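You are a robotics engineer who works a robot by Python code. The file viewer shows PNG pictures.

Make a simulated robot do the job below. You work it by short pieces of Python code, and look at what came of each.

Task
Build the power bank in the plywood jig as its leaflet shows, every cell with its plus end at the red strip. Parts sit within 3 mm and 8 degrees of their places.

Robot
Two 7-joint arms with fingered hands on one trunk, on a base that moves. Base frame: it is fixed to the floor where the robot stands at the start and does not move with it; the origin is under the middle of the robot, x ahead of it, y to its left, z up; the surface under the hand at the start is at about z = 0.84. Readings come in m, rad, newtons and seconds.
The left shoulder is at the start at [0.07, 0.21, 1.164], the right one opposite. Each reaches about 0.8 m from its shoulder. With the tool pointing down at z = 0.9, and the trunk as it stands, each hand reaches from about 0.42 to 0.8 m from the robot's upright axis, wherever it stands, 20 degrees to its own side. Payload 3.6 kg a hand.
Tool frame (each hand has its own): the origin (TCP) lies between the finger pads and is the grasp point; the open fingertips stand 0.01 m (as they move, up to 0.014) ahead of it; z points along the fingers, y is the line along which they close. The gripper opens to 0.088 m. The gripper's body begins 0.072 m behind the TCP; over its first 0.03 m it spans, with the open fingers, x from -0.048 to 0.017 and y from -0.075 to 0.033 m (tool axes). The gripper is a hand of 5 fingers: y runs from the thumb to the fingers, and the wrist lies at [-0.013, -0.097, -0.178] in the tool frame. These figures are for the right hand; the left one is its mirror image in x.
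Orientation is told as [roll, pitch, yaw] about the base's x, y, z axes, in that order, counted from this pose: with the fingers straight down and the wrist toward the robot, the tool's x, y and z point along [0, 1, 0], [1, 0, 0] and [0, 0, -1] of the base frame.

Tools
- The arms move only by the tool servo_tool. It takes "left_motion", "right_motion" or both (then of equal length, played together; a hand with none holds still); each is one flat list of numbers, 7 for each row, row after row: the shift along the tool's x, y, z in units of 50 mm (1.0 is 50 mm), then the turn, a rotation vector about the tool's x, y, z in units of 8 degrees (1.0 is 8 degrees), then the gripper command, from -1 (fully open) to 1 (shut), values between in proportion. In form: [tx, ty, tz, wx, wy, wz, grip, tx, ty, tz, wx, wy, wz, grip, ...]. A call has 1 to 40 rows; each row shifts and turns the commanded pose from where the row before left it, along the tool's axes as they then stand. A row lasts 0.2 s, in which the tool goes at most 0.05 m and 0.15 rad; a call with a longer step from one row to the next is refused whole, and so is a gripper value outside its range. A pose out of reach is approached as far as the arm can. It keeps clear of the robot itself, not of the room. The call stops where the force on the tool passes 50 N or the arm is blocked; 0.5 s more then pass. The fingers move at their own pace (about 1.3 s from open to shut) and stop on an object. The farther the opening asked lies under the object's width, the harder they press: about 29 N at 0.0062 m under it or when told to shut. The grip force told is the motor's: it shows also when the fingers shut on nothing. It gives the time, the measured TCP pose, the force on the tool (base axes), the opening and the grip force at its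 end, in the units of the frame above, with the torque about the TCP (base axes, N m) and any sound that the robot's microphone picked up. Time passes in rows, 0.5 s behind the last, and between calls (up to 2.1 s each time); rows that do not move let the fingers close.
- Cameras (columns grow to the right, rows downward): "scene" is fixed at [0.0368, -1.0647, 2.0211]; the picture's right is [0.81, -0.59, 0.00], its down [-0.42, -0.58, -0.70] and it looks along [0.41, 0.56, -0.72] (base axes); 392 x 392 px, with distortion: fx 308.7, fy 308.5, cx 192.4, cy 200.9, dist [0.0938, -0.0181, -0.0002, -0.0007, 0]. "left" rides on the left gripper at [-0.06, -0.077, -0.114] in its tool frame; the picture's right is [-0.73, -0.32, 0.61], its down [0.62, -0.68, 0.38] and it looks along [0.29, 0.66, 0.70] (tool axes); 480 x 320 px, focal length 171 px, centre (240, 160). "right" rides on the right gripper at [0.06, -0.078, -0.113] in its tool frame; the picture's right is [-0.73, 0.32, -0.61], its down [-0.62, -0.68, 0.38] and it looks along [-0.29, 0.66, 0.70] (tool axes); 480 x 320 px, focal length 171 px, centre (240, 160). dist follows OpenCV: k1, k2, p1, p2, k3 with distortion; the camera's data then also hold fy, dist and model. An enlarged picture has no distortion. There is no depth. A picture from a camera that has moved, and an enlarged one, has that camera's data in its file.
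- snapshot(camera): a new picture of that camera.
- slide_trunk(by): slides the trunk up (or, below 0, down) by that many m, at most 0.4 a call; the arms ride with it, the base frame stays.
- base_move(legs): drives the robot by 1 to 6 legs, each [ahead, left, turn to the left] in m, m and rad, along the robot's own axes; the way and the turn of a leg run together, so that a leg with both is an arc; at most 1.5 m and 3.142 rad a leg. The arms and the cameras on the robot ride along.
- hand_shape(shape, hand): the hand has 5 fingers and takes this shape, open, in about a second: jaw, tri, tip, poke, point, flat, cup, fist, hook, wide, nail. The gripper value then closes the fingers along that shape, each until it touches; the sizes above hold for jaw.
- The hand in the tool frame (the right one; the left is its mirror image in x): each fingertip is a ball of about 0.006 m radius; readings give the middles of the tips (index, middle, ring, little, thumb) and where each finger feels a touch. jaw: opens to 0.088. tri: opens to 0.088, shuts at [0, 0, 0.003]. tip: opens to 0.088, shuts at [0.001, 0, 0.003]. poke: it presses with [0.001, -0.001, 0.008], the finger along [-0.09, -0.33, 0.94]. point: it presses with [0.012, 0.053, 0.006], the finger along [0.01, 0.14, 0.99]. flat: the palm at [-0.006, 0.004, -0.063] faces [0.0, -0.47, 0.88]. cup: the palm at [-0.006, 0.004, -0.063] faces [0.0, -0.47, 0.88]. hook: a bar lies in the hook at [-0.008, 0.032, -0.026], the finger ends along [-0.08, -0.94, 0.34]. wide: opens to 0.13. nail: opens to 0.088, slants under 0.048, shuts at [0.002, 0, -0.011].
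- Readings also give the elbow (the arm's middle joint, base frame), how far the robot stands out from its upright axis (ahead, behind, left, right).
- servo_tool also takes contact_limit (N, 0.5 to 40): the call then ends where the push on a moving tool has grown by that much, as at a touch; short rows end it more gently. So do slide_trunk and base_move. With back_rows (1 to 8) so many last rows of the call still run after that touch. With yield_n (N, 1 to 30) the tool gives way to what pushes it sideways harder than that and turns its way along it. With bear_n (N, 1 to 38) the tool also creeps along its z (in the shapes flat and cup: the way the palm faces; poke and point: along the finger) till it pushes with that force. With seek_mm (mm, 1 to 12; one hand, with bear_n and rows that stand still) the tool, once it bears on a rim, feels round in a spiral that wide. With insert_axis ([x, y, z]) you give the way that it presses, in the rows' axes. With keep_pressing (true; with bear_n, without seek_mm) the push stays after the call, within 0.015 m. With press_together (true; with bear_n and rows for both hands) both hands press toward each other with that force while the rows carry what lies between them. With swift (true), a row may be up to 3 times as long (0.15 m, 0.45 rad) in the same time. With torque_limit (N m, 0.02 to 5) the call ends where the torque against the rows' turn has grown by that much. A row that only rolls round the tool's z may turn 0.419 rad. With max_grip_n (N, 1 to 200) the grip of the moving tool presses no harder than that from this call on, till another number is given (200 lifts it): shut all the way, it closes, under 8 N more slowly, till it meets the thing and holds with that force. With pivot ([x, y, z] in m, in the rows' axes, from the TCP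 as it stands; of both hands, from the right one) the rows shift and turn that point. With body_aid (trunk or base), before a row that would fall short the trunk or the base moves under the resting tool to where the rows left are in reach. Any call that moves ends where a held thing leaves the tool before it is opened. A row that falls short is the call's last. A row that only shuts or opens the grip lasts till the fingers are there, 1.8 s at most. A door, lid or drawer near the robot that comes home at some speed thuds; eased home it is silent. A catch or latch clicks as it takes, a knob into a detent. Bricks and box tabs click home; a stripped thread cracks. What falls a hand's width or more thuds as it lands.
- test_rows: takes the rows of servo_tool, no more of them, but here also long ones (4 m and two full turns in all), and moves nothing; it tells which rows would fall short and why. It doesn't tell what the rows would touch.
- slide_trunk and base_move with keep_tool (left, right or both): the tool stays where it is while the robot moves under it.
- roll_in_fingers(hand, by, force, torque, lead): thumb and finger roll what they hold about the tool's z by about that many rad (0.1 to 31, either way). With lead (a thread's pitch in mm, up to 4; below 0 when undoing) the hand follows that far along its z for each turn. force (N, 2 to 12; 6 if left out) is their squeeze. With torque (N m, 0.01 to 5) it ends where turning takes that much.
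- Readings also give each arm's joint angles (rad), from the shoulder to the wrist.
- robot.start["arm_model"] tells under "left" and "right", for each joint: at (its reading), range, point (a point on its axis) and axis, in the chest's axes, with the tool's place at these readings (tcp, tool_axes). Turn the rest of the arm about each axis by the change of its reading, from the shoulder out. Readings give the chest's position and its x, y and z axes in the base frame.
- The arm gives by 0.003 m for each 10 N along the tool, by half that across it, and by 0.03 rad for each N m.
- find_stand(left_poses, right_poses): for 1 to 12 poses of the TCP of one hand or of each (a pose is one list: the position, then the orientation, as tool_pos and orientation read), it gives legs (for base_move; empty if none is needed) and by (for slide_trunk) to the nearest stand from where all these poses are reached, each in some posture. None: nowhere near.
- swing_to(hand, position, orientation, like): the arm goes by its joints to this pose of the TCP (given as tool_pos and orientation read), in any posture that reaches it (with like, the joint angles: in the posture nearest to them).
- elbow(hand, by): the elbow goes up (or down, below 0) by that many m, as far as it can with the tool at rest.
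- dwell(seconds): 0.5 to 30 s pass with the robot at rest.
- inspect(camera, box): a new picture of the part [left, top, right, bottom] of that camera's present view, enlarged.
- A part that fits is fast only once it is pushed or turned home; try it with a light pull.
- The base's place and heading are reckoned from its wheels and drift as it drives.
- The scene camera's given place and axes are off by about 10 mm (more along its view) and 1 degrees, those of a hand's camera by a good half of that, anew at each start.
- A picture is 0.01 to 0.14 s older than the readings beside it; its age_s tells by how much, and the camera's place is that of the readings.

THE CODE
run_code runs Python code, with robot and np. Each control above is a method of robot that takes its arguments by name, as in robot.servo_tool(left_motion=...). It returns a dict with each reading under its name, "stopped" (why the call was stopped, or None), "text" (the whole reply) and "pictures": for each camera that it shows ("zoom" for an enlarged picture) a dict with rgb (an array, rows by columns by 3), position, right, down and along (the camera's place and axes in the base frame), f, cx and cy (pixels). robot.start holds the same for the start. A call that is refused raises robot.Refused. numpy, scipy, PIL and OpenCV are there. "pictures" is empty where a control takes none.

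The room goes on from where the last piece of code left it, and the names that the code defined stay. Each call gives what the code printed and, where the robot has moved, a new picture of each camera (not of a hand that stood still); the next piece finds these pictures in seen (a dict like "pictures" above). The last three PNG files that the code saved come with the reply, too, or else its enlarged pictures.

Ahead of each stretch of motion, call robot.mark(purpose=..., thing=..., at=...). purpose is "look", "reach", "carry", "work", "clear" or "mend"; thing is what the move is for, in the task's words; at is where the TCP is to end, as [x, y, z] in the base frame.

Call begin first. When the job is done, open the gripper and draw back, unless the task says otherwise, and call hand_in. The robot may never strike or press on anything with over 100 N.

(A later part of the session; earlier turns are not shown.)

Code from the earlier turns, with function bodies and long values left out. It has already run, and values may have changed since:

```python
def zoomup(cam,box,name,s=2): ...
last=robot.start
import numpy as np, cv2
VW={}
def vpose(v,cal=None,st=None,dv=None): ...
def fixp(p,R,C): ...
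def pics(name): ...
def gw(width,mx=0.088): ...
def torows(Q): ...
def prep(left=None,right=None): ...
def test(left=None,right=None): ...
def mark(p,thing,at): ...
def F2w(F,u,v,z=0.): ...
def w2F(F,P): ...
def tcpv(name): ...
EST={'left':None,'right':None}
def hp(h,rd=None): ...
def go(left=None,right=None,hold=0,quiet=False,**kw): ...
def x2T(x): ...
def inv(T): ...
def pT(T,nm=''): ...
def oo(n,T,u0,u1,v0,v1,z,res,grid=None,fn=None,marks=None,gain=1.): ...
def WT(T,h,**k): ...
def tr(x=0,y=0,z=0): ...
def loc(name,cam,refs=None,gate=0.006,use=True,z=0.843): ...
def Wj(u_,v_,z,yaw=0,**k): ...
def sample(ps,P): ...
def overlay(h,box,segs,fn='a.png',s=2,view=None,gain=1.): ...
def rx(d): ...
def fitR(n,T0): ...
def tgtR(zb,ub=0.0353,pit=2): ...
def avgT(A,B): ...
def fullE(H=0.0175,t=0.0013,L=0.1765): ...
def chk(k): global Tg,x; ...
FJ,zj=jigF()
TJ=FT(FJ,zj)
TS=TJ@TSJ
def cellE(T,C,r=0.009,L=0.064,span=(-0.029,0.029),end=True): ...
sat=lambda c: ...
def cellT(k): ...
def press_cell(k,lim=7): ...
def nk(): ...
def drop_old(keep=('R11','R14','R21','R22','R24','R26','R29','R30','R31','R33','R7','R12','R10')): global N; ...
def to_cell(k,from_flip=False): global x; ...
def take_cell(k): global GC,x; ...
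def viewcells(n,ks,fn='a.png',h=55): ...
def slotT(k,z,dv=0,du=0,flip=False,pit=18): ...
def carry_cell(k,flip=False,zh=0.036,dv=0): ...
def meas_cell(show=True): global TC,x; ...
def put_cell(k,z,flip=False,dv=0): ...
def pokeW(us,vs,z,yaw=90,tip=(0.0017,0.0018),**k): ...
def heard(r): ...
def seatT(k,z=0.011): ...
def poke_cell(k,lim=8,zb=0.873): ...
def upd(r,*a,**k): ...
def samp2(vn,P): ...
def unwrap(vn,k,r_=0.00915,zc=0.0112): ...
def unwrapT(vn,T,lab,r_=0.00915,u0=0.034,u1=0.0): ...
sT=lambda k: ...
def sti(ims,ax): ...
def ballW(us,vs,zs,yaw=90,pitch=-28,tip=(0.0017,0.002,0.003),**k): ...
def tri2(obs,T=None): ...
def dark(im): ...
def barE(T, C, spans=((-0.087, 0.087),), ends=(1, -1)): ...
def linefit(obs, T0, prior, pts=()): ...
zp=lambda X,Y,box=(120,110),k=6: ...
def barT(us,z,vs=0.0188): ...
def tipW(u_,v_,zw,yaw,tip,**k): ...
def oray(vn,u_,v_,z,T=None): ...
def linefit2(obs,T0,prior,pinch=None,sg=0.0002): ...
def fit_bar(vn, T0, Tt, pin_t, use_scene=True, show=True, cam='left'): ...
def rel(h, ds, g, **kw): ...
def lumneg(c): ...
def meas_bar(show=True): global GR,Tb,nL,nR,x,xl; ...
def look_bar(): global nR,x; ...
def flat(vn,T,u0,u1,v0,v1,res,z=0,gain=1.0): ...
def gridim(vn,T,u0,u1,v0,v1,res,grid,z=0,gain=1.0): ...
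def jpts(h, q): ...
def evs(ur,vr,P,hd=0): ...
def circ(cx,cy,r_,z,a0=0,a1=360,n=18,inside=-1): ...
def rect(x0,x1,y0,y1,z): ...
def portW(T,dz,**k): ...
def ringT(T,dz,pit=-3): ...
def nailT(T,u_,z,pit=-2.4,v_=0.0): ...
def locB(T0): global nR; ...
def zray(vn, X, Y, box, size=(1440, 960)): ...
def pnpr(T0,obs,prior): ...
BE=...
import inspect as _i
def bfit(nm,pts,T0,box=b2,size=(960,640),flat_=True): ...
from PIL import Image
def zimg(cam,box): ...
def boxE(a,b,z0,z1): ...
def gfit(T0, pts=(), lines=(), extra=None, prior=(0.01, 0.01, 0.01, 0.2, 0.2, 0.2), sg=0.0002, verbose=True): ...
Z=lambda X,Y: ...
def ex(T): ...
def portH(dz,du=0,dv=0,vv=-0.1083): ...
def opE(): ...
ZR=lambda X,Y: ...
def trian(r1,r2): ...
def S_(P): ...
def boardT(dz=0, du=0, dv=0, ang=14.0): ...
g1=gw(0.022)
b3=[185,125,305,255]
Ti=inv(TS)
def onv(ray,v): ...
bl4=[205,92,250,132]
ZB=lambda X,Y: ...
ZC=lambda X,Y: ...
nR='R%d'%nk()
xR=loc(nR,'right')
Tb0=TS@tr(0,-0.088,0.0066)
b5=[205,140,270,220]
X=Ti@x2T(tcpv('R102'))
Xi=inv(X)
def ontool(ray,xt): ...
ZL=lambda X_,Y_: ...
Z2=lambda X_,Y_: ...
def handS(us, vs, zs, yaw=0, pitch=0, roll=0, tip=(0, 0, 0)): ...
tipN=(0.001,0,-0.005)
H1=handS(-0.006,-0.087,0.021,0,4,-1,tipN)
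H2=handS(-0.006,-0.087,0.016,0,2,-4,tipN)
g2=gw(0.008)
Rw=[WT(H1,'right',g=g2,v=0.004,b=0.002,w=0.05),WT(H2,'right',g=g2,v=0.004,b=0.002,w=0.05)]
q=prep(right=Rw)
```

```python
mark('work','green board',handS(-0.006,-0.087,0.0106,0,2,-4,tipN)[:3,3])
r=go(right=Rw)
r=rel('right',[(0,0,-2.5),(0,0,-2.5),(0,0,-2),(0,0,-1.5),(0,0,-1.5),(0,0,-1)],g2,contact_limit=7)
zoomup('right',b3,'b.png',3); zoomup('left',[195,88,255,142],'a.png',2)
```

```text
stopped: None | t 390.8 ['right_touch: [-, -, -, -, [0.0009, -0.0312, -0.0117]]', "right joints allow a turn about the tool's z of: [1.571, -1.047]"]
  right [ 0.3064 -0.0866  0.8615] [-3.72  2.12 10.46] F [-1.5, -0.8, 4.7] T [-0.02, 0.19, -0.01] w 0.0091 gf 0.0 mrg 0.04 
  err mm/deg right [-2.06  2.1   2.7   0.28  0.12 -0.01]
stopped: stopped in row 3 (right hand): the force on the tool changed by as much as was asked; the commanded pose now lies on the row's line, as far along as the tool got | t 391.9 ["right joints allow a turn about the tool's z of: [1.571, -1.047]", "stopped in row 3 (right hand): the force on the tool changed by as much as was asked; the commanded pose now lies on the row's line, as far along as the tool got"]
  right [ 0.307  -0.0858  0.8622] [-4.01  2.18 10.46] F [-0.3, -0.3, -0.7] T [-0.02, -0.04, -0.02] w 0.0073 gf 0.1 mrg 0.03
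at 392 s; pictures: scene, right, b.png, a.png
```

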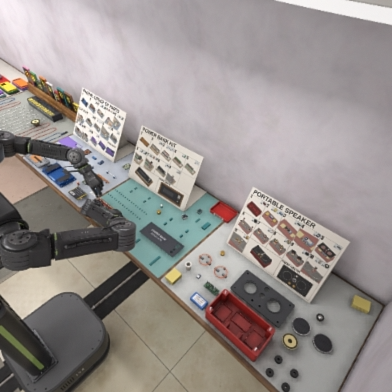

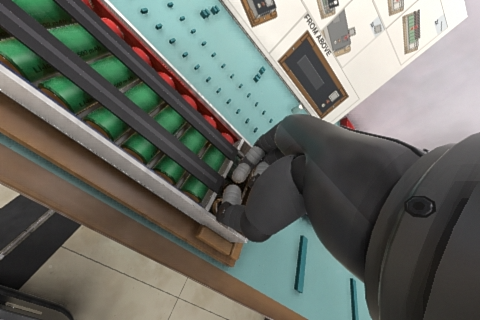

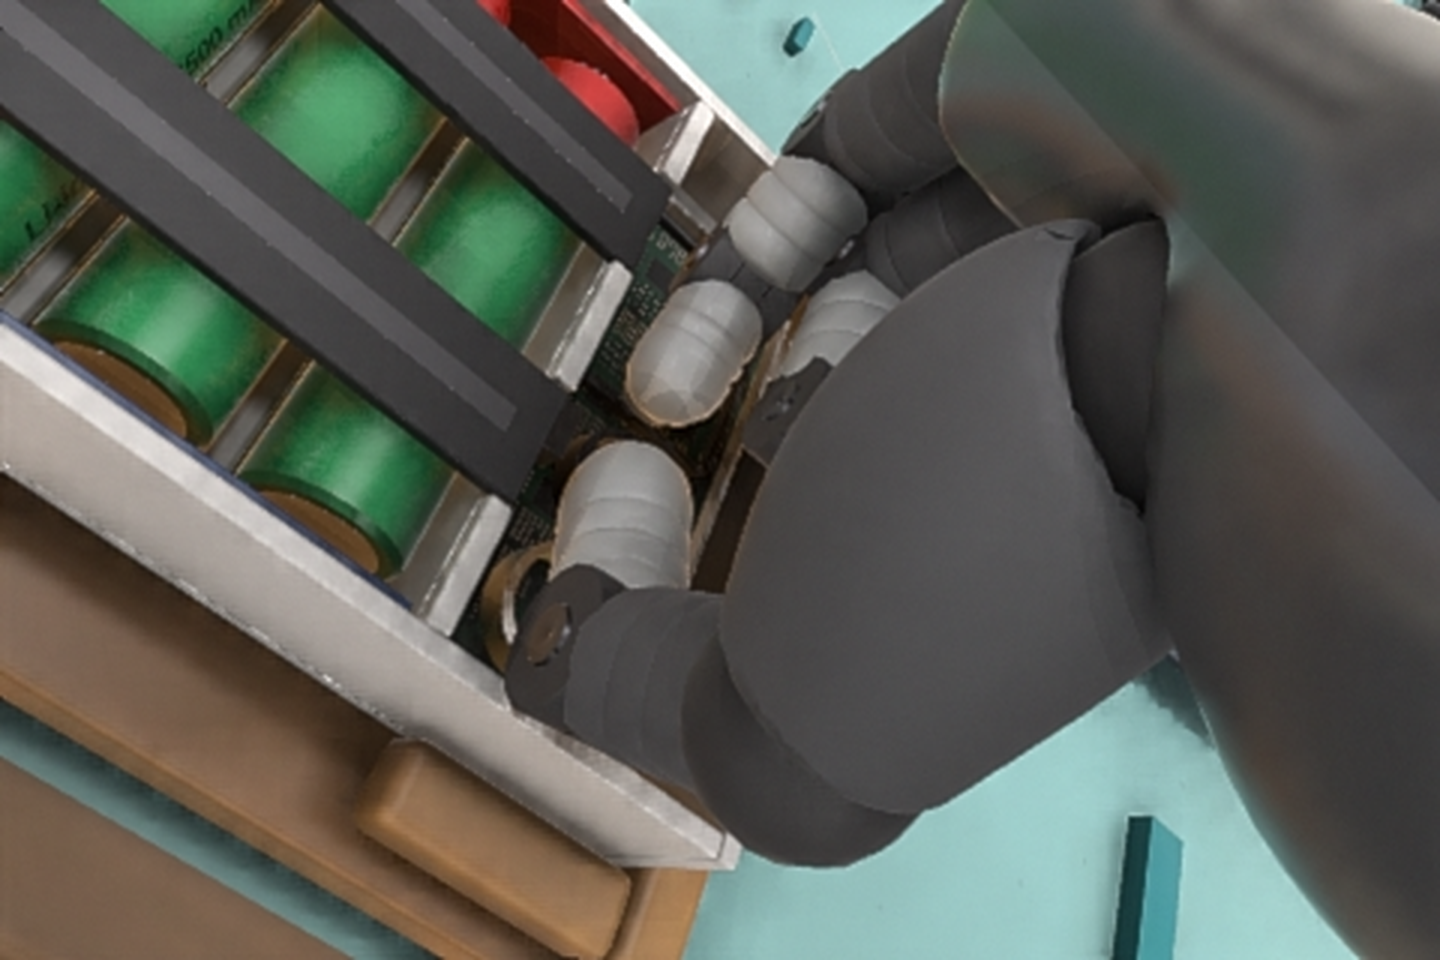

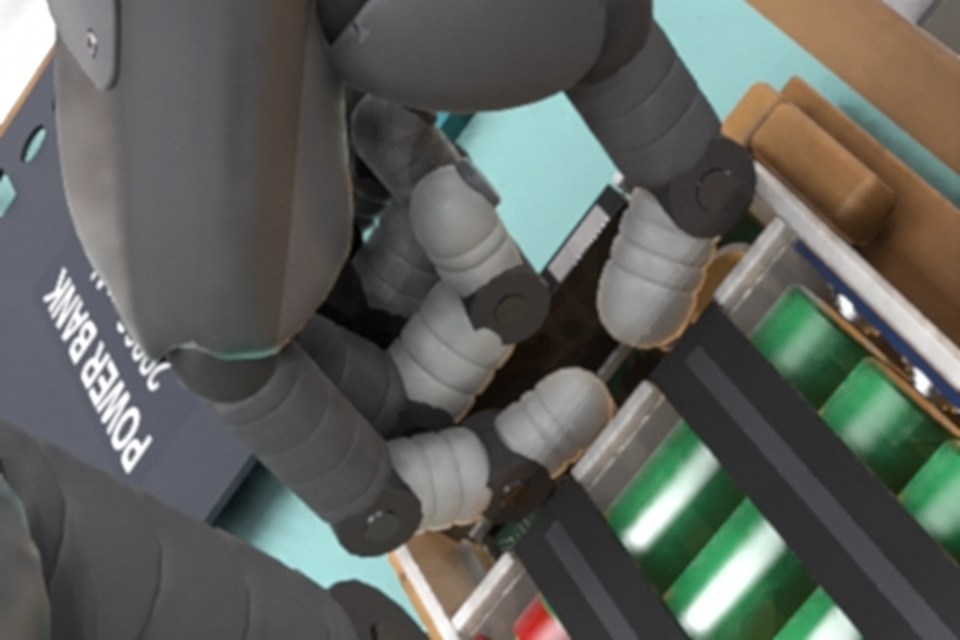

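```python
xL=loc('L28','left'); nR='R%d'%nk(); xR=loc(nR,'right')
X=Ti@x2T(xR); Xi=inv(X); print(np.round(X,4))
Z2=lambda X_,Y_:zray('L28',X_,Y_,[195,88,255,142],(960,640))
print('idx DIP',ontool(Z2(515,495),0.007),'idx PIP',ontool(Z2(380,523),0.007),'thumb IP',ontool(Z2(714,187),0.008),'thumb IP rim',ontool(Z2(755,185),0.008),'mid PIP',ontool(Z2(425,425),-0.002))
print(last['right_fingertips'])
am=robot.start['arm_model']['right']
js=am['joints'] if isinstance(am,dict) and 'joints' in am else am
print(last['right_joint angles']); 
print([ (j['range']) for j in (js if isinstance(js,list) else [v for v in js.values() if isinstance(v,dict)])])
print(last['right_elbow'], last['trunk travel left (down, up)'])
```

```text
L28 tracks (155, 558) dv [-0.29  0.35  0.24 -2.76  0.61  0.8 ]
  view-cmd mm/deg [-2.    1.69  1.86  0.65  0.15 -0.08]  view-read [ 0.29 -0.06  0.56 -0.02  0.03 -0.13]
R104 tracks (75, 492) dv [-0.76 -1.36  0.11 -0.53  2.21 -0.45]
  view-cmd mm/deg [-0.52 -1.09 -0.58  0.07  0.01  0.06]  view-read [-0.52 -1.09 -0.58  0.07  0.01  0.06]
[[-0.003   0.9995 -0.0317 -0.0077]
 [ 0.9976  0.0008 -0.0687 -0.0862]
 [-0.0686 -0.0319 -0.9971  0.0139]
 [ 0.      0.      0.      1.    ]]
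idx DIP [  7.   25.2 -11.4] idx PIP [  7.   38.2 -28. ] thumb IP [  8.  -27.3 -16.4] thumb IP rim [  8.  -30.7 -10.9] mid PIP [ -2.   24.8 -25.2]
[[0.0017, 0.0104, -0.0099], [-0.0065, -0.0031, -0.0403], [-0.0206, -0.0056, -0.0461], [-0.0312, -0.0071, -0.052], [0.0031, -0.0094, -0.0124]]
[1.276, 0.452, -1.881, 1.892, 0.532, -1.386, 1.677]
[]
[0.2427, -0.3355, 1.1467] [-0.774, 0.166]
at 392 s; pictures: 4124_zoom.png, 4125_zoom.png, 4126_zoom.png
```

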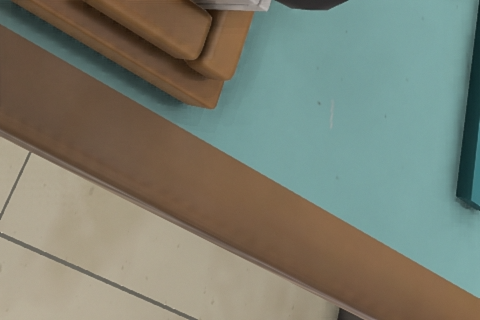

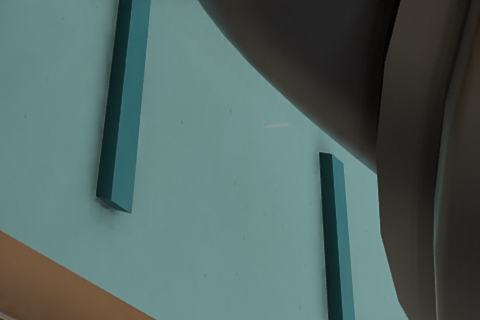

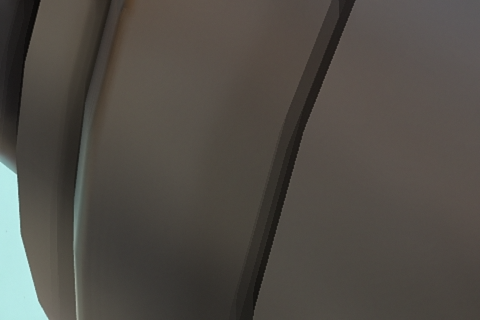

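```python
print(type(am), am if not isinstance(am,dict) else list(am.keys()))
try:
    print([j['range'] for j in am['joints']])
except Exception as e: print(e, str(am)[:800])
# 2D clearance in the u-z plane: hand circles (tool y, z, r) at opening 0.0073, shifted for shutting
def clear(u0,pitch,dw=-0.0036,ztip=10.6):
    c,s=np.cos(np.radians(pitch)),np.sin(np.radians(pitch))
    d=dw*1000
    circles={'thIP':(-27.3-d*0.8,-16.4,6.8),'thTip':(-9.4-d,-12.4,6.0),'ixTip':(10.4+d,-9.9,6.0),'ixDIP':(25.2+d*0.8,-11.4,5.5),'ixPIP':(38.2+d*0.4,-28,6.2),'midPIP':(24.8,-25.2,5.7)}
    P={k:(u0+y*c-z*s*1,-(y*s)-z*c,r) for k,(y,z,r) in circles.items()}
    P={k:(u0+y*c+(-z)*s,-y*s-z*c,r) for k,(y,z,r) in circles.items()}
    low=min(P['thTip'][1]-6.3,P['ixTip'][1]-6.3); off=ztip-low
    P={k:(u,z+off,r) for k,(u,z,r) in P.items()}
    def seg(a,b,pt):
        a=np.array(a);b=np.array(b);t=np.clip(((pt-a[:2])@(b[:2]-a[:2]))/np.sum((b[:2]-a[:2])**2),0,1);q=a+t*(b-a);return np.linalg.norm(q[:2]-pt)-q[2]
    nw=min(seg(P['thIP'],P['thTip'],np.array([uu,22.6])) for uu in(-37.5,-40)); fw=min(seg(P['ixDIP'],P['ixPIP'],np.array([uu,22.6])) for uu in(37.5,40))
    return round(nw,1),round(fw,1),{k:(round(v[0],1),round(v[1]-v[2],1)) for k,v in P.items()},round(off,1)
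for pit in (2,6,10):
    for u0 in (-3,0,3):
        print(pit,u0,clear(u0,pit))
evs(-0.478,-0.004,[('right','p%d_%d'%(p_,r_),0,-0.087,0.855,y_,p_,r_) for p_,r_,y_ in[(2,-4,0),(6,0,0),(6,3,0),(10,0,0),(10,3,0)]],0)
```

```text
<class 'dict'> ['at', 'range', 'point', 'axis', 'slides', 'tcp', 'tool_axes', 'R']
'joints' {'at': array([ 2.4709,  0.1668, -1.6834,  2.0248, -1.3664,  1.4078, -1.3224]), 'range': array([[-1.1519,  2.9671],
       [-0.4014,  2.5656],
       [-2.5656,  2.5656],
       [ 0.0349,  2.5133],
       [-2.8623,  2.8623],
       [-1.4137,  1.4137],
       [-3.002 ,  3.002 ]]), 'point': array([[ 0.0786, -0.1291, -0.0007],
       [ 0.0786, -0.197 ,  0.0001],
       [ 0.1355, -0.2115,  0.0709],
       [ 0.2739, -0.2167,  0.2376],
       [ 0.2833, -0.1197,  0.2308],
       [ 0.2635,  0.0684,  0.1722],
       [ 0.2961,  0.0675,  0.1279]]), 'axis': array([[ 0.0001, -0.9999,  0.0114],
       [ 0.7787, -0.0071, -0.6273],
       [ 0.6187, -0.1572,  0.7698],
       [-0.7621,  0.118 ,  0.6366],
       [-0.0997,  0.9501, -0.2955],
       [-0.7811, -0.2588, -0.5683],
       [ 0.5921, -0.0176, -0.8057]
2 -3 (np.float64(4.0), np.float64(3.8), {'thIP': (np.float64(-26.8), np.float64(17.7)), 'thTip': (np.float64(-8.4), np.float64(13.8)), 'ixTip': (np.float64(4.1), np.float64(10.9)), 'ixDIP': (np.float64(19.7), np.float64(12.4)), 'ixPIP': (np.float64(34.7), np.float64(27.7)), 'midPIP': (np.float64(22.7), np.float64(25.9))}, np.float64(7.2))
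2 0 (np.float64(7.0), np.float64(1.7), {'thIP': (np.float64(-23.8), np.float64(17.7)), 'thTip': (np.float64(-5.4), np.float64(13.8)), 'ixTip': (np.float64(7.1), np.float64(10.9)), 'ixDIP': (np.float64(22.7), np.float64(12.4)), 'ixPIP': (np.float64(37.7), np.float64(27.7)), 'midPIP': (np.float64(25.7), np.float64(25.9))}, np.float64(7.2))
2 3 (np.float64(10.0), np.float64(-0.5), {'thIP': (np.float64(-20.8), np.float64(17.7)), 'thTip': (np.float64(-2.4), np.float64(13.8)), 'ixTip': (np.float64(10.1), np.float64(10.9)), 'ixDIP': (np.float64(25.7), np.float64(12.4)), 'ixPIP': (np.float64(40.7), np.float64(27.7)), 'midPIP': (np.float64(28.7), np.float64(25.9))}, np.float64(7.2))
6 -3 (np.float64(5.8), np.float64(1.4), {'thIP': (np.float64(-25.6), np.float64(19.8)), 'thTip': (np.float64(-7.5), np.float64(14.7)), 'ixTip': (np.float64(4.8), np.float64(10.9)), 'ixDIP': (np.float64(20.4), np.float64(11.3)), 'ixPIP': (np.float64(36.5), np.float64(25.6)), 'midPIP': (np.float64(24.3), np.float64(24.5))}, np.float64(7.8))
6 0 (np.float64(8.7), np.float64(-0.6), {'thIP': (np.float64(-22.6), np.float64(19.8)), 'thTip': (np.float64(-4.5), np.float64(14.7)), 'ixTip': (np.float64(7.8), np.float64(10.9)), 'ixDIP': (np.float64(23.4), np.float64(11.3)), 'ixPIP': (np.float64(39.5), np.float64(25.6)), 'midPIP': (np.float64(27.3), np.float64(24.5))}, np.float64(7.8))
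6 3 (np.float64(11.6), np.float64(-2.6), {'thIP': (np.float64(-19.6), np.float64(19.8)), 'thTip': (np.float64(-1.5), np.float64(14.7)), 'ixTip': (np.float64(10.8), np.float64(10.9)), 'ixDIP': (np.float64(26.4), np.float64(11.3)), 'ixPIP': (np.float64(42.5), np.float64(25.6)), 'midPIP': (np.float64(30.3), np.float64(24.5))}, np.float64(7.8))
10 -3 (np.float64(7.8), np.float64(-1.0), {'thIP': (np.float64(-24.2), np.float64(21.9)), 'thTip': (np.float64(-6.6), np.float64(15.5)), 'ixTip': (np.float64(5.4), np.float64(10.9)), 'ixDIP': (np.float64(21.0), np.float64(10.2)), 'ixPIP': (np.float64(38.1), np.float64(23.3)), 'midPIP': (np.float64(25.8), np.float64(23.1))}, np.float64(8.3))
10 0 (np.float64(10.6), np.float64(-2.8), {'thIP': (np.float64(-21.2), np.float64(21.9)), 'thTip': (np.float64(-3.6), np.float64(15.5)), 'ixTip': (np.float64(8.4), np.float64(10.9)), 'ixDIP': (np.float64(24.0), np.float64(10.2)), 'ixPIP': (np.float64(41.1), np.float64(23.3)), 'midPIP': (np.float64(28.8), np.float64(23.1))}, np.float64(8.3))
10 3 (np.float64(13.4), np.float64(-4.6), {'thIP': (np.float64(-18.2), np.float64(21.9)), 'thTip': (np.float64(-0.6), np.float64(15.5)), 'ixTip': (np.float64(11.4), np.float64(10.9)), 'ixDIP': (np.float64(27.0), np.float64(10.2)), 'ixPIP': (np.float64(44.1), np.float64(23.3)), 'midPIP': (np.float64(31.8), np.float64(23.1))}, np.float64(8.3))
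(-0.478, -0.004, 0) p2_-4 0.22 | p6_0 0.27 | p6_3 0.29 | p10_0 0.30 | p10_3 0.32
at 392 s; pictures: none, as the robot has not moved
```

```python
EST['right']=xR
H1=handS(-0.0035,-0.087,0.0135,0,3,0)
mark('work','green board',handS(-0.0035,-0.087,0.0072,0,3,0)[:3,3])
r=go(right=[WT(H1,'right',g=1,v=0.004,b=0.001,w=0.04)])
r=rel('right',[(0,0,-3),(0,0,-2.5),(0,0,-2),(0,0,-1.5),(0,0,-1.5),(0,0,-1.5),(0,0,-1)],1,contact_limit=7)
zoomup('right',b3,'b.png',3); zoomup('left',[195,88,255,142],'a.png',2)
```

```text
stopped: None | t 393.4 ["right joints allow a turn about the tool's z of: [1.92, -1.047]"]
  right [ 0.3109 -0.0882  0.8629] [-0.29  2.46 10.69] F [0.3, 0.4, 0.5] T [0.01, 0.02, 0.0] w 0.0 gf 5.1 mrg 0.10 
  err mm/deg right [ 0.1  -1.32  1.7  -0.29 -0.54  0.22]
   >>> HEARD 395.5 ['heard: snap']
stopped: stopped in row 7 (right hand): the force on the tool changed by as much as was asked; the commanded pose now lies on the row's line, as far along as the tool got | t 395.5 ['heard: snap', "right joints allow a turn about the tool's z of: [1.92, -1.047]", "stopped in row 7 (right hand): the force on the tool changed by as much as was asked; the commanded pose now lies on the row's line, as far along as the tool got"]
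  right [ 0.3114 -0.0882  0.858 ] [-0.06  2.29 10.69] F [0.4, 0.1, -0.5] T [0.0, -0.03, 0.02] w 0.0 gf 5.0 mrg 0.11
at 395 s; pictures: scene, right, b.png, a.png
```

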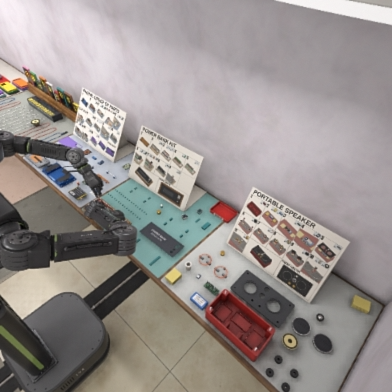

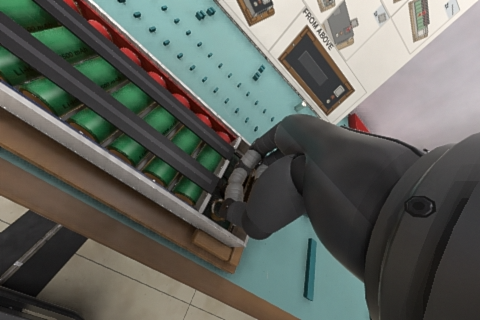

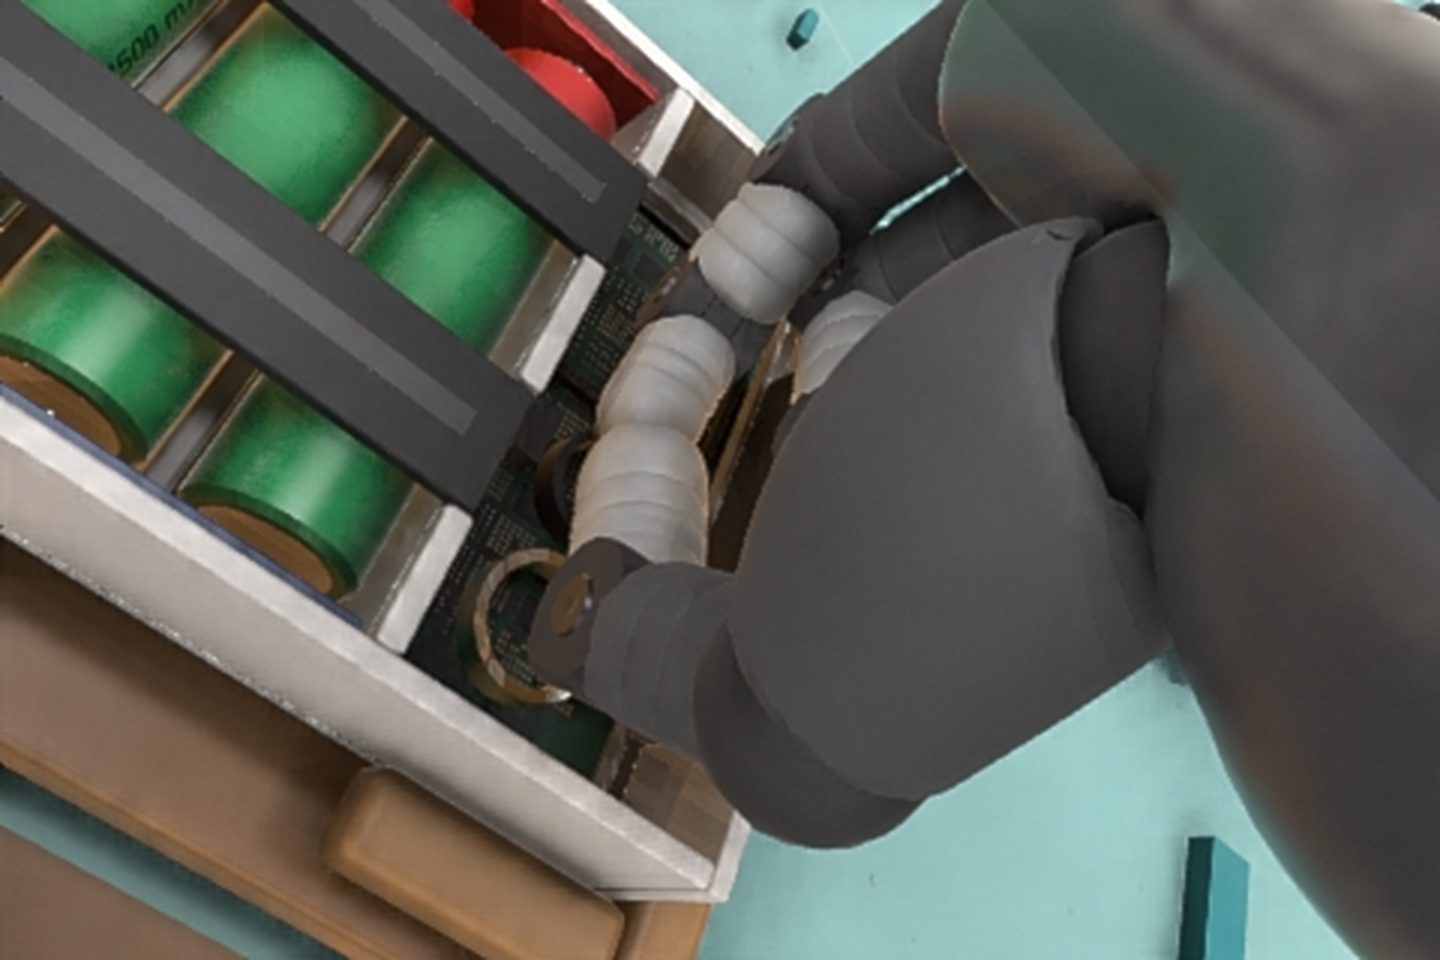

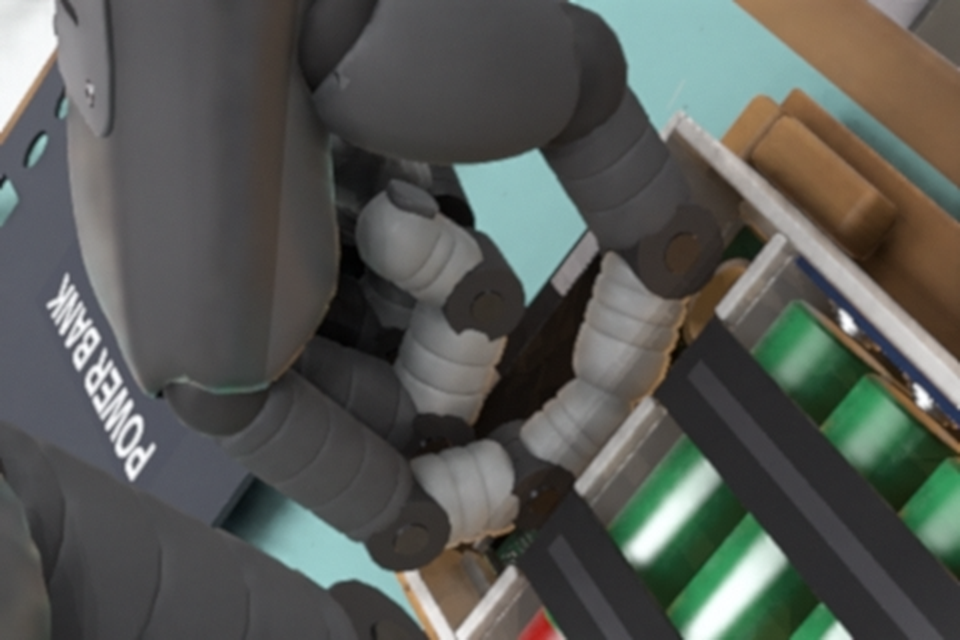

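```python
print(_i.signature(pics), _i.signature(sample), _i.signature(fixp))
from PIL import ImageDraw
def crop(view,P,half=0.025,n=300,gain=1.0):
    # picture of the plane through P facing the camera, upright
    R,C=vpose(VW[view]); d=P-C; dist=np.linalg.norm(d); d/=dist
    r_=np.cross(d,[0,0,1.]); r_/=np.linalg.norm(r_); dn=np.cross(d,r_)
    g=(np.arange(n)+0.5)/n*2*half-half
    Pw=P+g[None,:,None]*r_+g[:,None,None]*dn
    im=sample(pics(view),Pw)
    if isinstance(im,tuple): im=im[0]
    im=np.nan_to_num(np.array(im,float)); im=(255*(np.clip(im,0,255)/255)**(1/gain)).astype(np.uint8)
    return im,dict(P=P,r=r_,dn=dn,C=C,half=half,n=n,dist=dist)
def cray(c,X,Y):
    Q=c['P']+((X)/c['n']*2-1)*c['half']*c['r']+((Y)/c['n']*2-1)*c['half']*c['dn']; d=Q-c['C']; return c['C'],d/np.linalg.norm(d)
def best(P,k=6,views=None):
    out=[]
    for v in (views or VW):
        try:
            R,C=vpose(VW[v]); im=sample(pics(v),P[None,None,:])
            if isinstance(im,tuple): im=im[0]
            if np.isnan(im).any(): continue
            out.append((np.linalg.norm(P-C),v))
        except Exception as e: pass
    return sorted(out)[:k]
PL=F2w(FJ,0.228,-0.155,0.85); PB=F2w(FJ,0.04,0.31,0.85); PD=F2w(FJ,0.259,-0.289,0.85)
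print(best(PL,14)); print(best(PB,14)); print(best(PD,14))
```

```text
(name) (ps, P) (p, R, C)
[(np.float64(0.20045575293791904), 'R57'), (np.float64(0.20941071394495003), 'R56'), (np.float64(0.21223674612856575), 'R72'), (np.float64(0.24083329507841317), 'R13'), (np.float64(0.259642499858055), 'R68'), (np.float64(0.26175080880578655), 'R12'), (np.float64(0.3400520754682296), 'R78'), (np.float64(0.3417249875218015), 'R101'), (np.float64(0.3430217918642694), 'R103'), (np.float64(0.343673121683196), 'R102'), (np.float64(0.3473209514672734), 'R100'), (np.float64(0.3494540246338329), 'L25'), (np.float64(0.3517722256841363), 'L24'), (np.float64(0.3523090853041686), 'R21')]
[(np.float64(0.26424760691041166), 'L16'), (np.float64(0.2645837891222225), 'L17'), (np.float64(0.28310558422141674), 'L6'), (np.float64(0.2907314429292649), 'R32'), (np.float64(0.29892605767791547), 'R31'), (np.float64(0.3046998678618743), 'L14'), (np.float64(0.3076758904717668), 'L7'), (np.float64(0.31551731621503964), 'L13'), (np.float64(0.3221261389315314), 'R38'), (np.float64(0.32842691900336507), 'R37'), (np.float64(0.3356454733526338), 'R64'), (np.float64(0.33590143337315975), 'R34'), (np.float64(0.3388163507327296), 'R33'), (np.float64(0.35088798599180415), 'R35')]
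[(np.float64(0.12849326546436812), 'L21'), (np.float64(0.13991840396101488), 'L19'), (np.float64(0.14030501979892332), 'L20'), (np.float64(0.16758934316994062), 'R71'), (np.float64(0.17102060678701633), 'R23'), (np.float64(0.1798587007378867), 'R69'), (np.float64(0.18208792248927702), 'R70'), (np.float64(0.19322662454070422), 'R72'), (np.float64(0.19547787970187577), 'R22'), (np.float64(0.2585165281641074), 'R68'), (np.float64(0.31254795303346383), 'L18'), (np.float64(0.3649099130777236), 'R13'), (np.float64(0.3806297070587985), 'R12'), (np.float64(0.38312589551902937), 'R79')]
at 395 s; pictures: none, as the robot has not moved
```

```python
def sheet(P,views,fn,half=0.025,n=300,cols=4,gain=1.2):
    ims=[];cs={}
    for v in views:
        im,c=crop(v,P,half,n,gain); cs[v]=c
        I=Image.fromarray(im); ImageDraw.Draw(I).text((3,3),'%s %.2f'%(v,c['dist']),fill=(255,255,0)); ims.append(np.array(I))
    while len(ims)%cols: ims.append(np.zeros_like(ims[0]))
    Image.fromarray(np.vstack([np.hstack(ims[i:i+cols]) for i in range(0,len(ims),cols)])).save(fn); return cs
cL=sheet(PL,['R57','R56','R72','R13','R68','R12','R101','L25'],'a.png',n=360)
cB=sheet(PB,['L16','L17','L6','R32','R31','L14','L7','L13'],'b.png',n=360)
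cD=sheet(PD,['L21','L19','R71','R23','R69','R70','R72','R22'],'c.png',n=360,half=0.03)
```

```text
at 395 s; pictures: a.png, b.png, c.png
```

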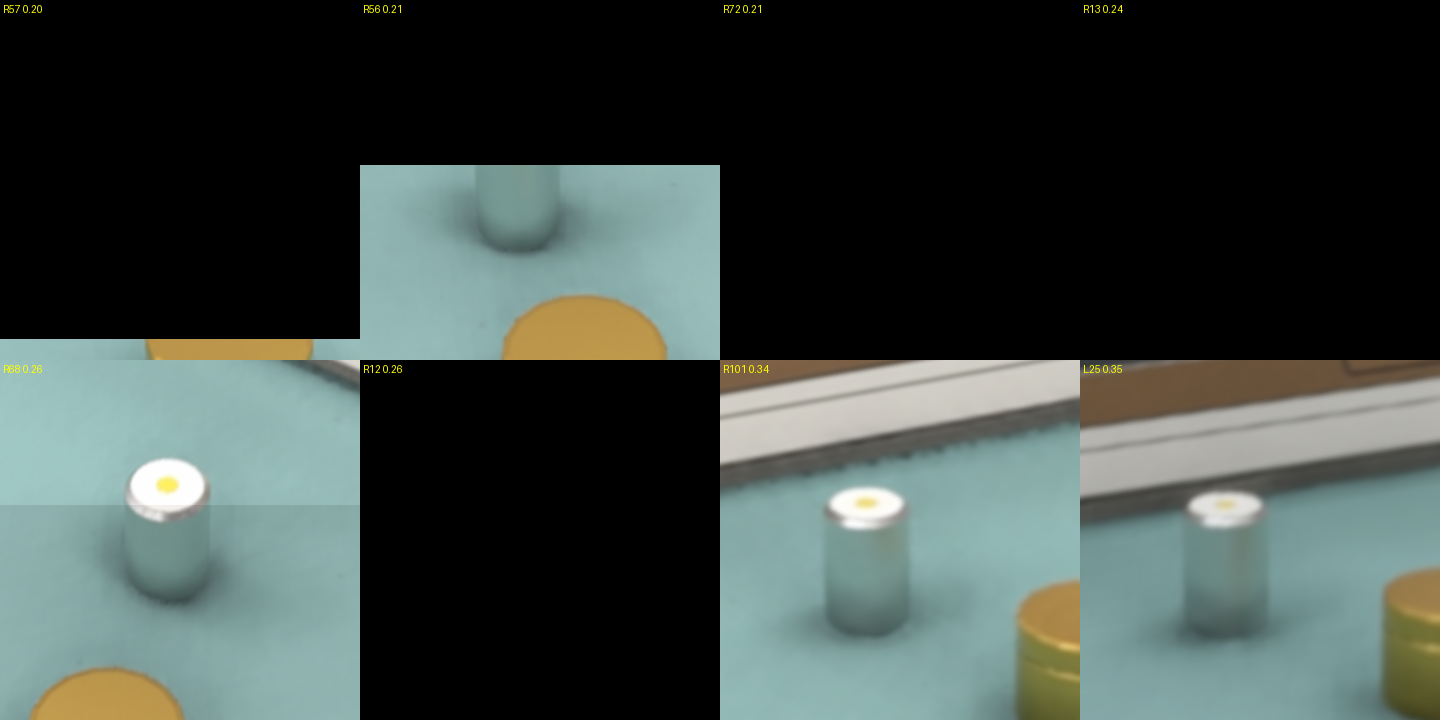

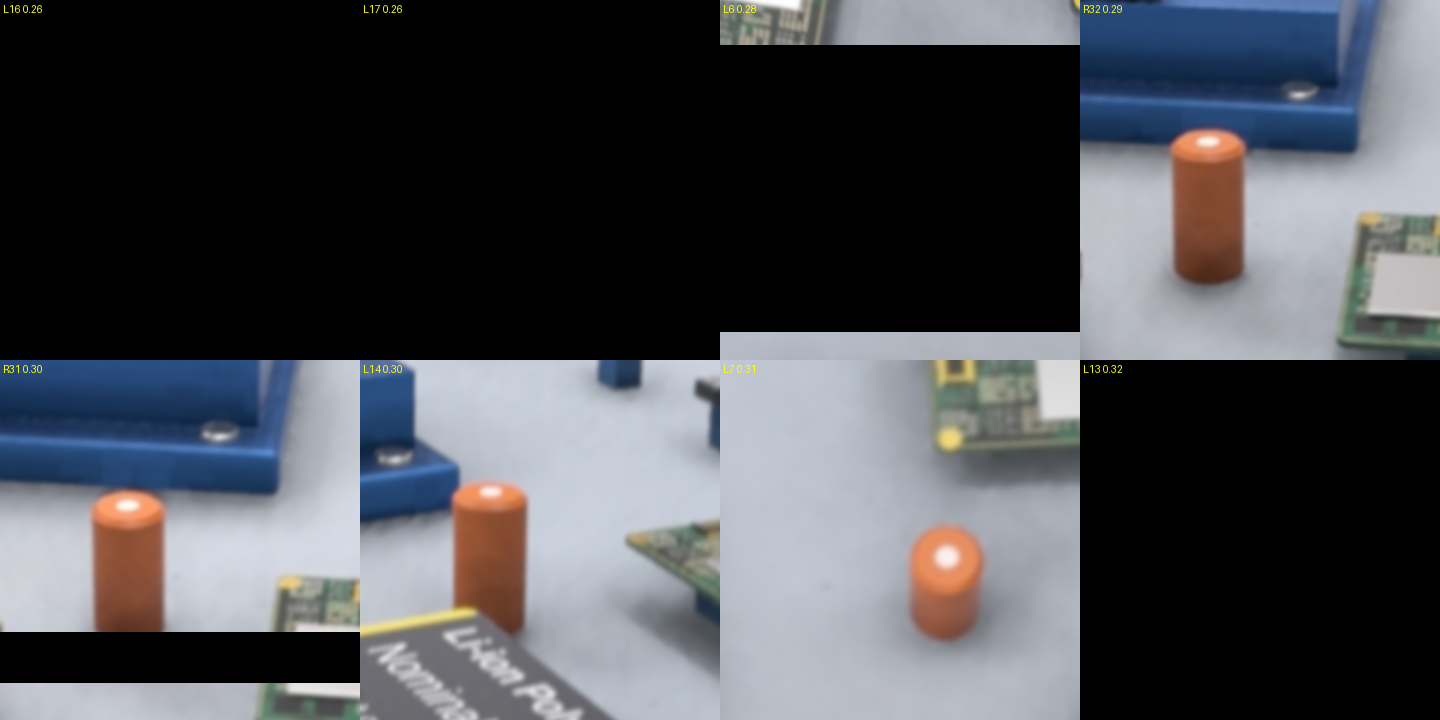

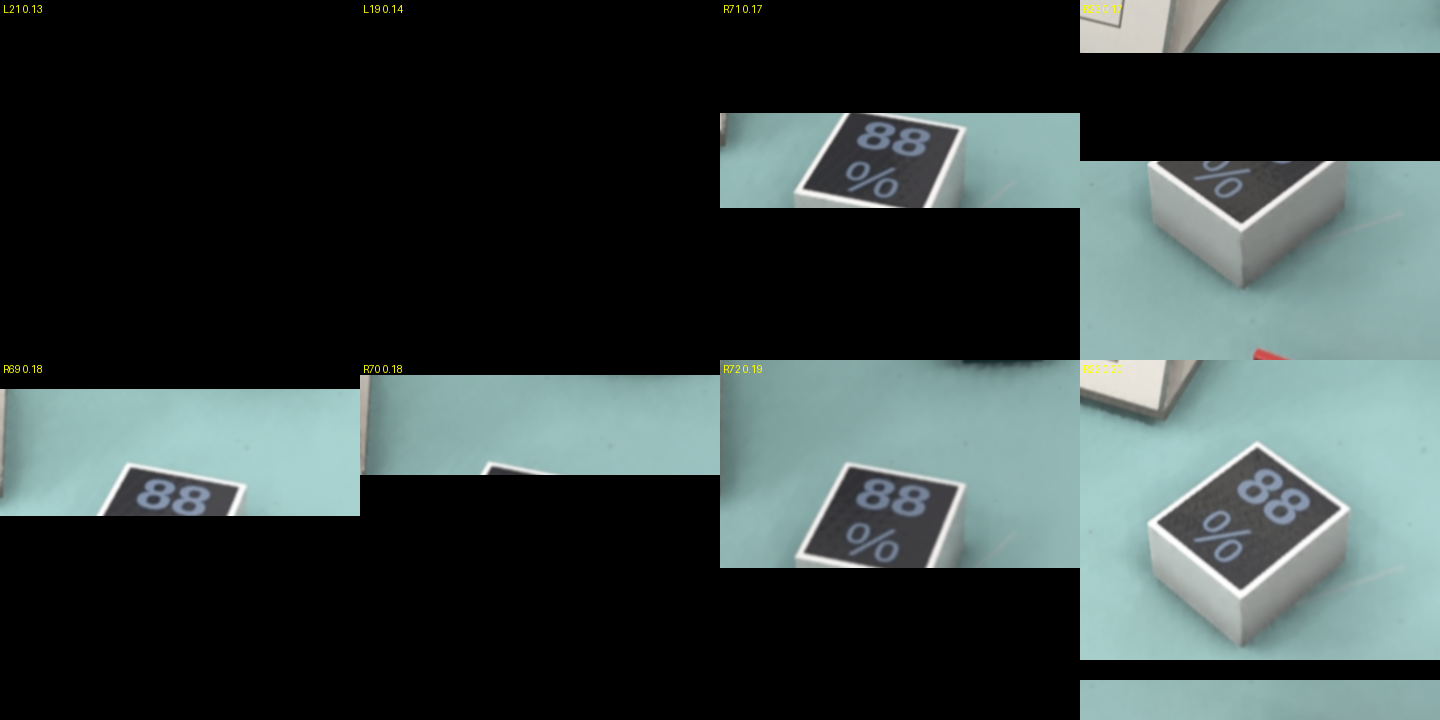

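```python
def triN(rs):
    A=np.zeros((3,3)); b=np.zeros(3)
    for C,d in rs:
        M=np.eye(3)-np.outer(d,d); A+=M; b+=M@C
    P=np.linalg.solve(A,b); return P,np.round([np.linalg.norm(np.cross(P-C,d))*1000 for C,d in rs],2)
P,e=triN([cray(cL['R68'],168,125),cray(cL['R101'],146,143),cray(cL['L25'],145,144)]); print('LED',np.round(w2F(FJ,P),4),e); PLt=P
P,e=triN([cray(cB['R32'],128,142),cray(cB['R31'],128,145),cray(cB['L14'],130,131),cray(cB['L7'],227,197)]); print('btn',np.round(w2F(FJ,P),4),e); PBt=P
cD=sheet(PD,['L18','R79','R99','R98','R68','R22','L20','R101'],'c.png',n=360,half=0.03)
def onz(ray,z): C,d=ray; return C+d*(z-C[2])/d[2]
# height from the foot of each cylinder
for nm_,c_,p_,Pt,r_ in [('LED',cL['R101'],(146,276),PLt,0.00585),('LED',cL['R68'],(168,243),PLt,0.00585),('btn',cB['R32'],(129,283),PBt,0.005)]:
    C,d=cray(c_,*p_); hd=np.linalg.norm(Pt[:2]-C[:2])-r_; print(nm_,'foot z',C[2]+d[2]/np.linalg.norm(d[:2])*hd)
im=oo('R79',TJ,0.15,0.40,-0.40,-0.10,-0.0092,0.0003,grid=0.02,fn='a.png')
im=oo('L7',TJ,-0.06,0.14,0.12,0.42,-0.0092,0.0003,grid=0.02,fn='b.png')
```

```text
LED [ 0.2309 -0.1508  0.8553] [0.53 0.25 0.31]
btn [0.0328 0.305  0.8584] [1.18 1.1  2.93 1.22]
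LED foot z 0.8373901697966591
LED foot z 0.8377561604312084
btn foot z 0.8385264128050318
at 395 s; pictures: c.png, a.png, b.png
```

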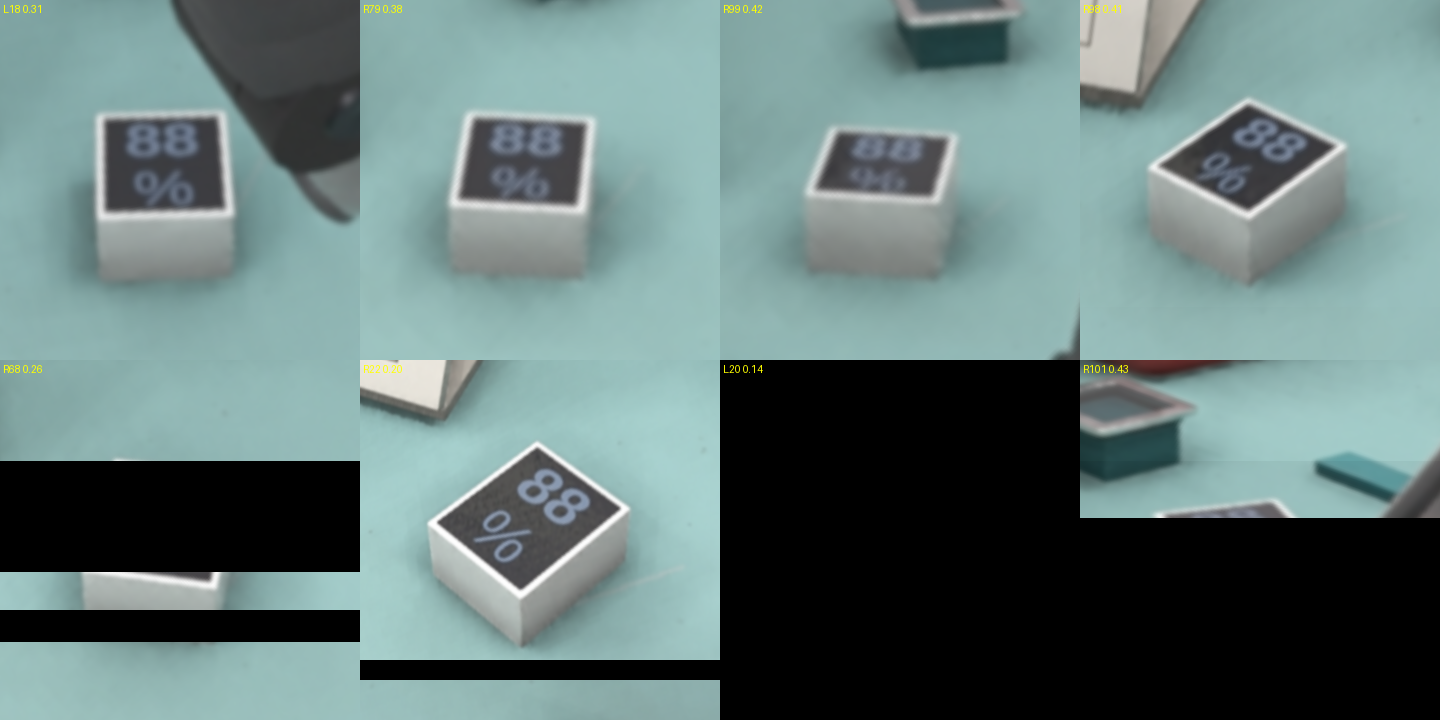

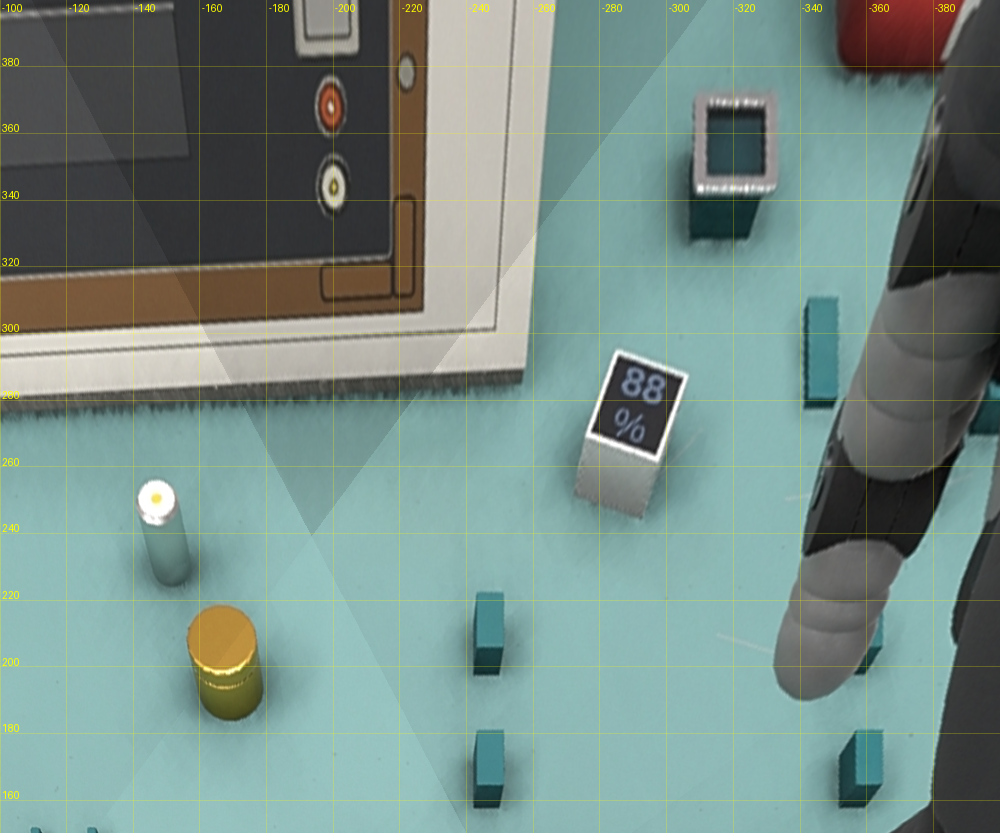

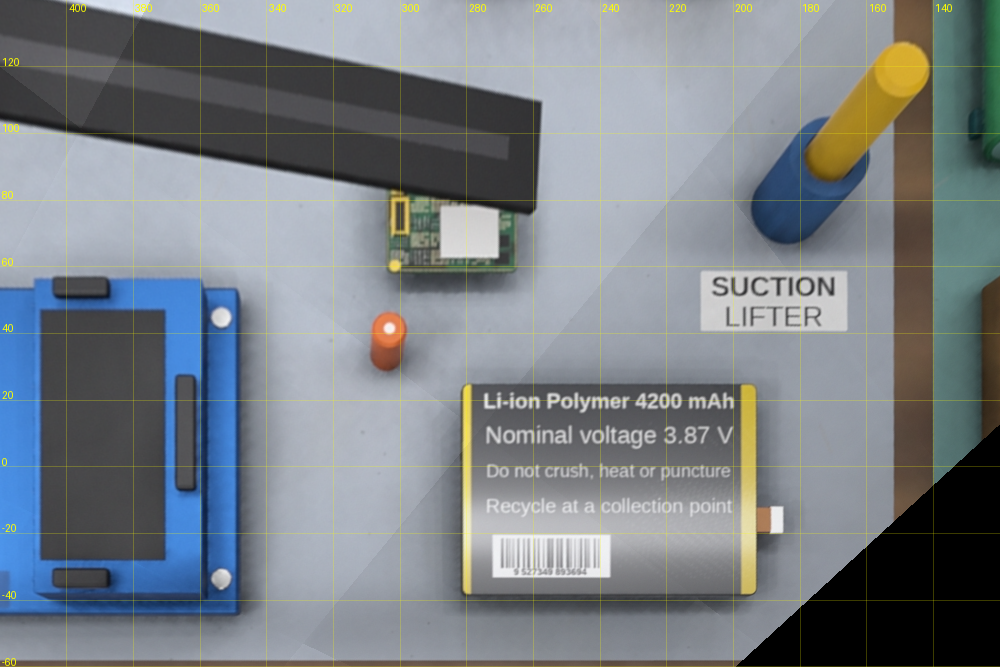

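```python
def handW(P,yaw=0,pitch=0,roll=0,tip=(0,0,0)):
    R=TJ[:3,:3]@x2T(np.r_[0,0,0,np.radians([roll,pitch,yaw])])[:3,:3]
    T=np.eye(4); T[:3,:3]=R; T[:3,3]=np.array(P)-R@np.array(tip); return T
tipR=np.array([0.0005,-0.0006,0.0033]); tipL=tipR*[-1,1,1]
evs(-0.478,-0.004,[('right','led%d'%y_,0.231,-0.151,0.855,y_,0) for y_ in(0,15,30,42)]+[('right','ledP%d'%y_,-0.022,-0.088,0.872,y_,0) for y_ in(35,42,50,-45)]+[('left','btn%d'%y_,0.033,0.305,0.858,y_,0) for y_ in(-50,-20)]+[('left','btnP',-0.005,-0.088,0.873,-50,0)],0)
up=np.array([0,0,1.])
H0=x2T(hp('right')); H0[2,3]=0.888
Rw=[WT(H0,'right',g=1,v=0.02,b=0.012),WT(handW(PLt+0.045*up+TJ[:3,:3]@[-0.02,-0.01,0],25,0,0,tipR),'right',g=gw(0.03),v=0.04)]
Lw=[WT(handW(PBt+0.045*up+TJ[:3,:3]@[-0.005,-0.01,0],-50,0,0,tipL),'left',g=g1,v=0.04)]
Lw=[Wj(0.02,0.20,0.935,-70,roll=2,g=g1,v=0.04,b=0.04)]+Lw
t_=test(left=Lw,right=Rw)
```

```text
(-0.478, -0.004, 0) led0 0.64 | led15 0.75 | led30 0.66 | led42 0.42 | ledP35 0.40 | ledP42 0.43 | ledP50 0.47 | ledP-45 0.15 | btn-50 0.76 | btn-20 0.67 | btnP 0.64
rows 9 every row is in reach
left fingertips at the last pose, as now bent (base frame): [[0.266, 0.288, 0.908], [0.275, 0.3, 0.908], [0.264, 0.324, 0.957], [0.269, 0.332, 0.963], [0.244, 0.315, 0.909]]
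right fingertips at the last pose, as now bent (base frame): [[0.544, -0.094, 0.912], [0.547, -0.105, 0.949], [0.553, -0.118, 0.955], [0.559, -0.126, 0.959], [0.538, -0.101, 0.913]]
at 395 s; pictures: scene
```

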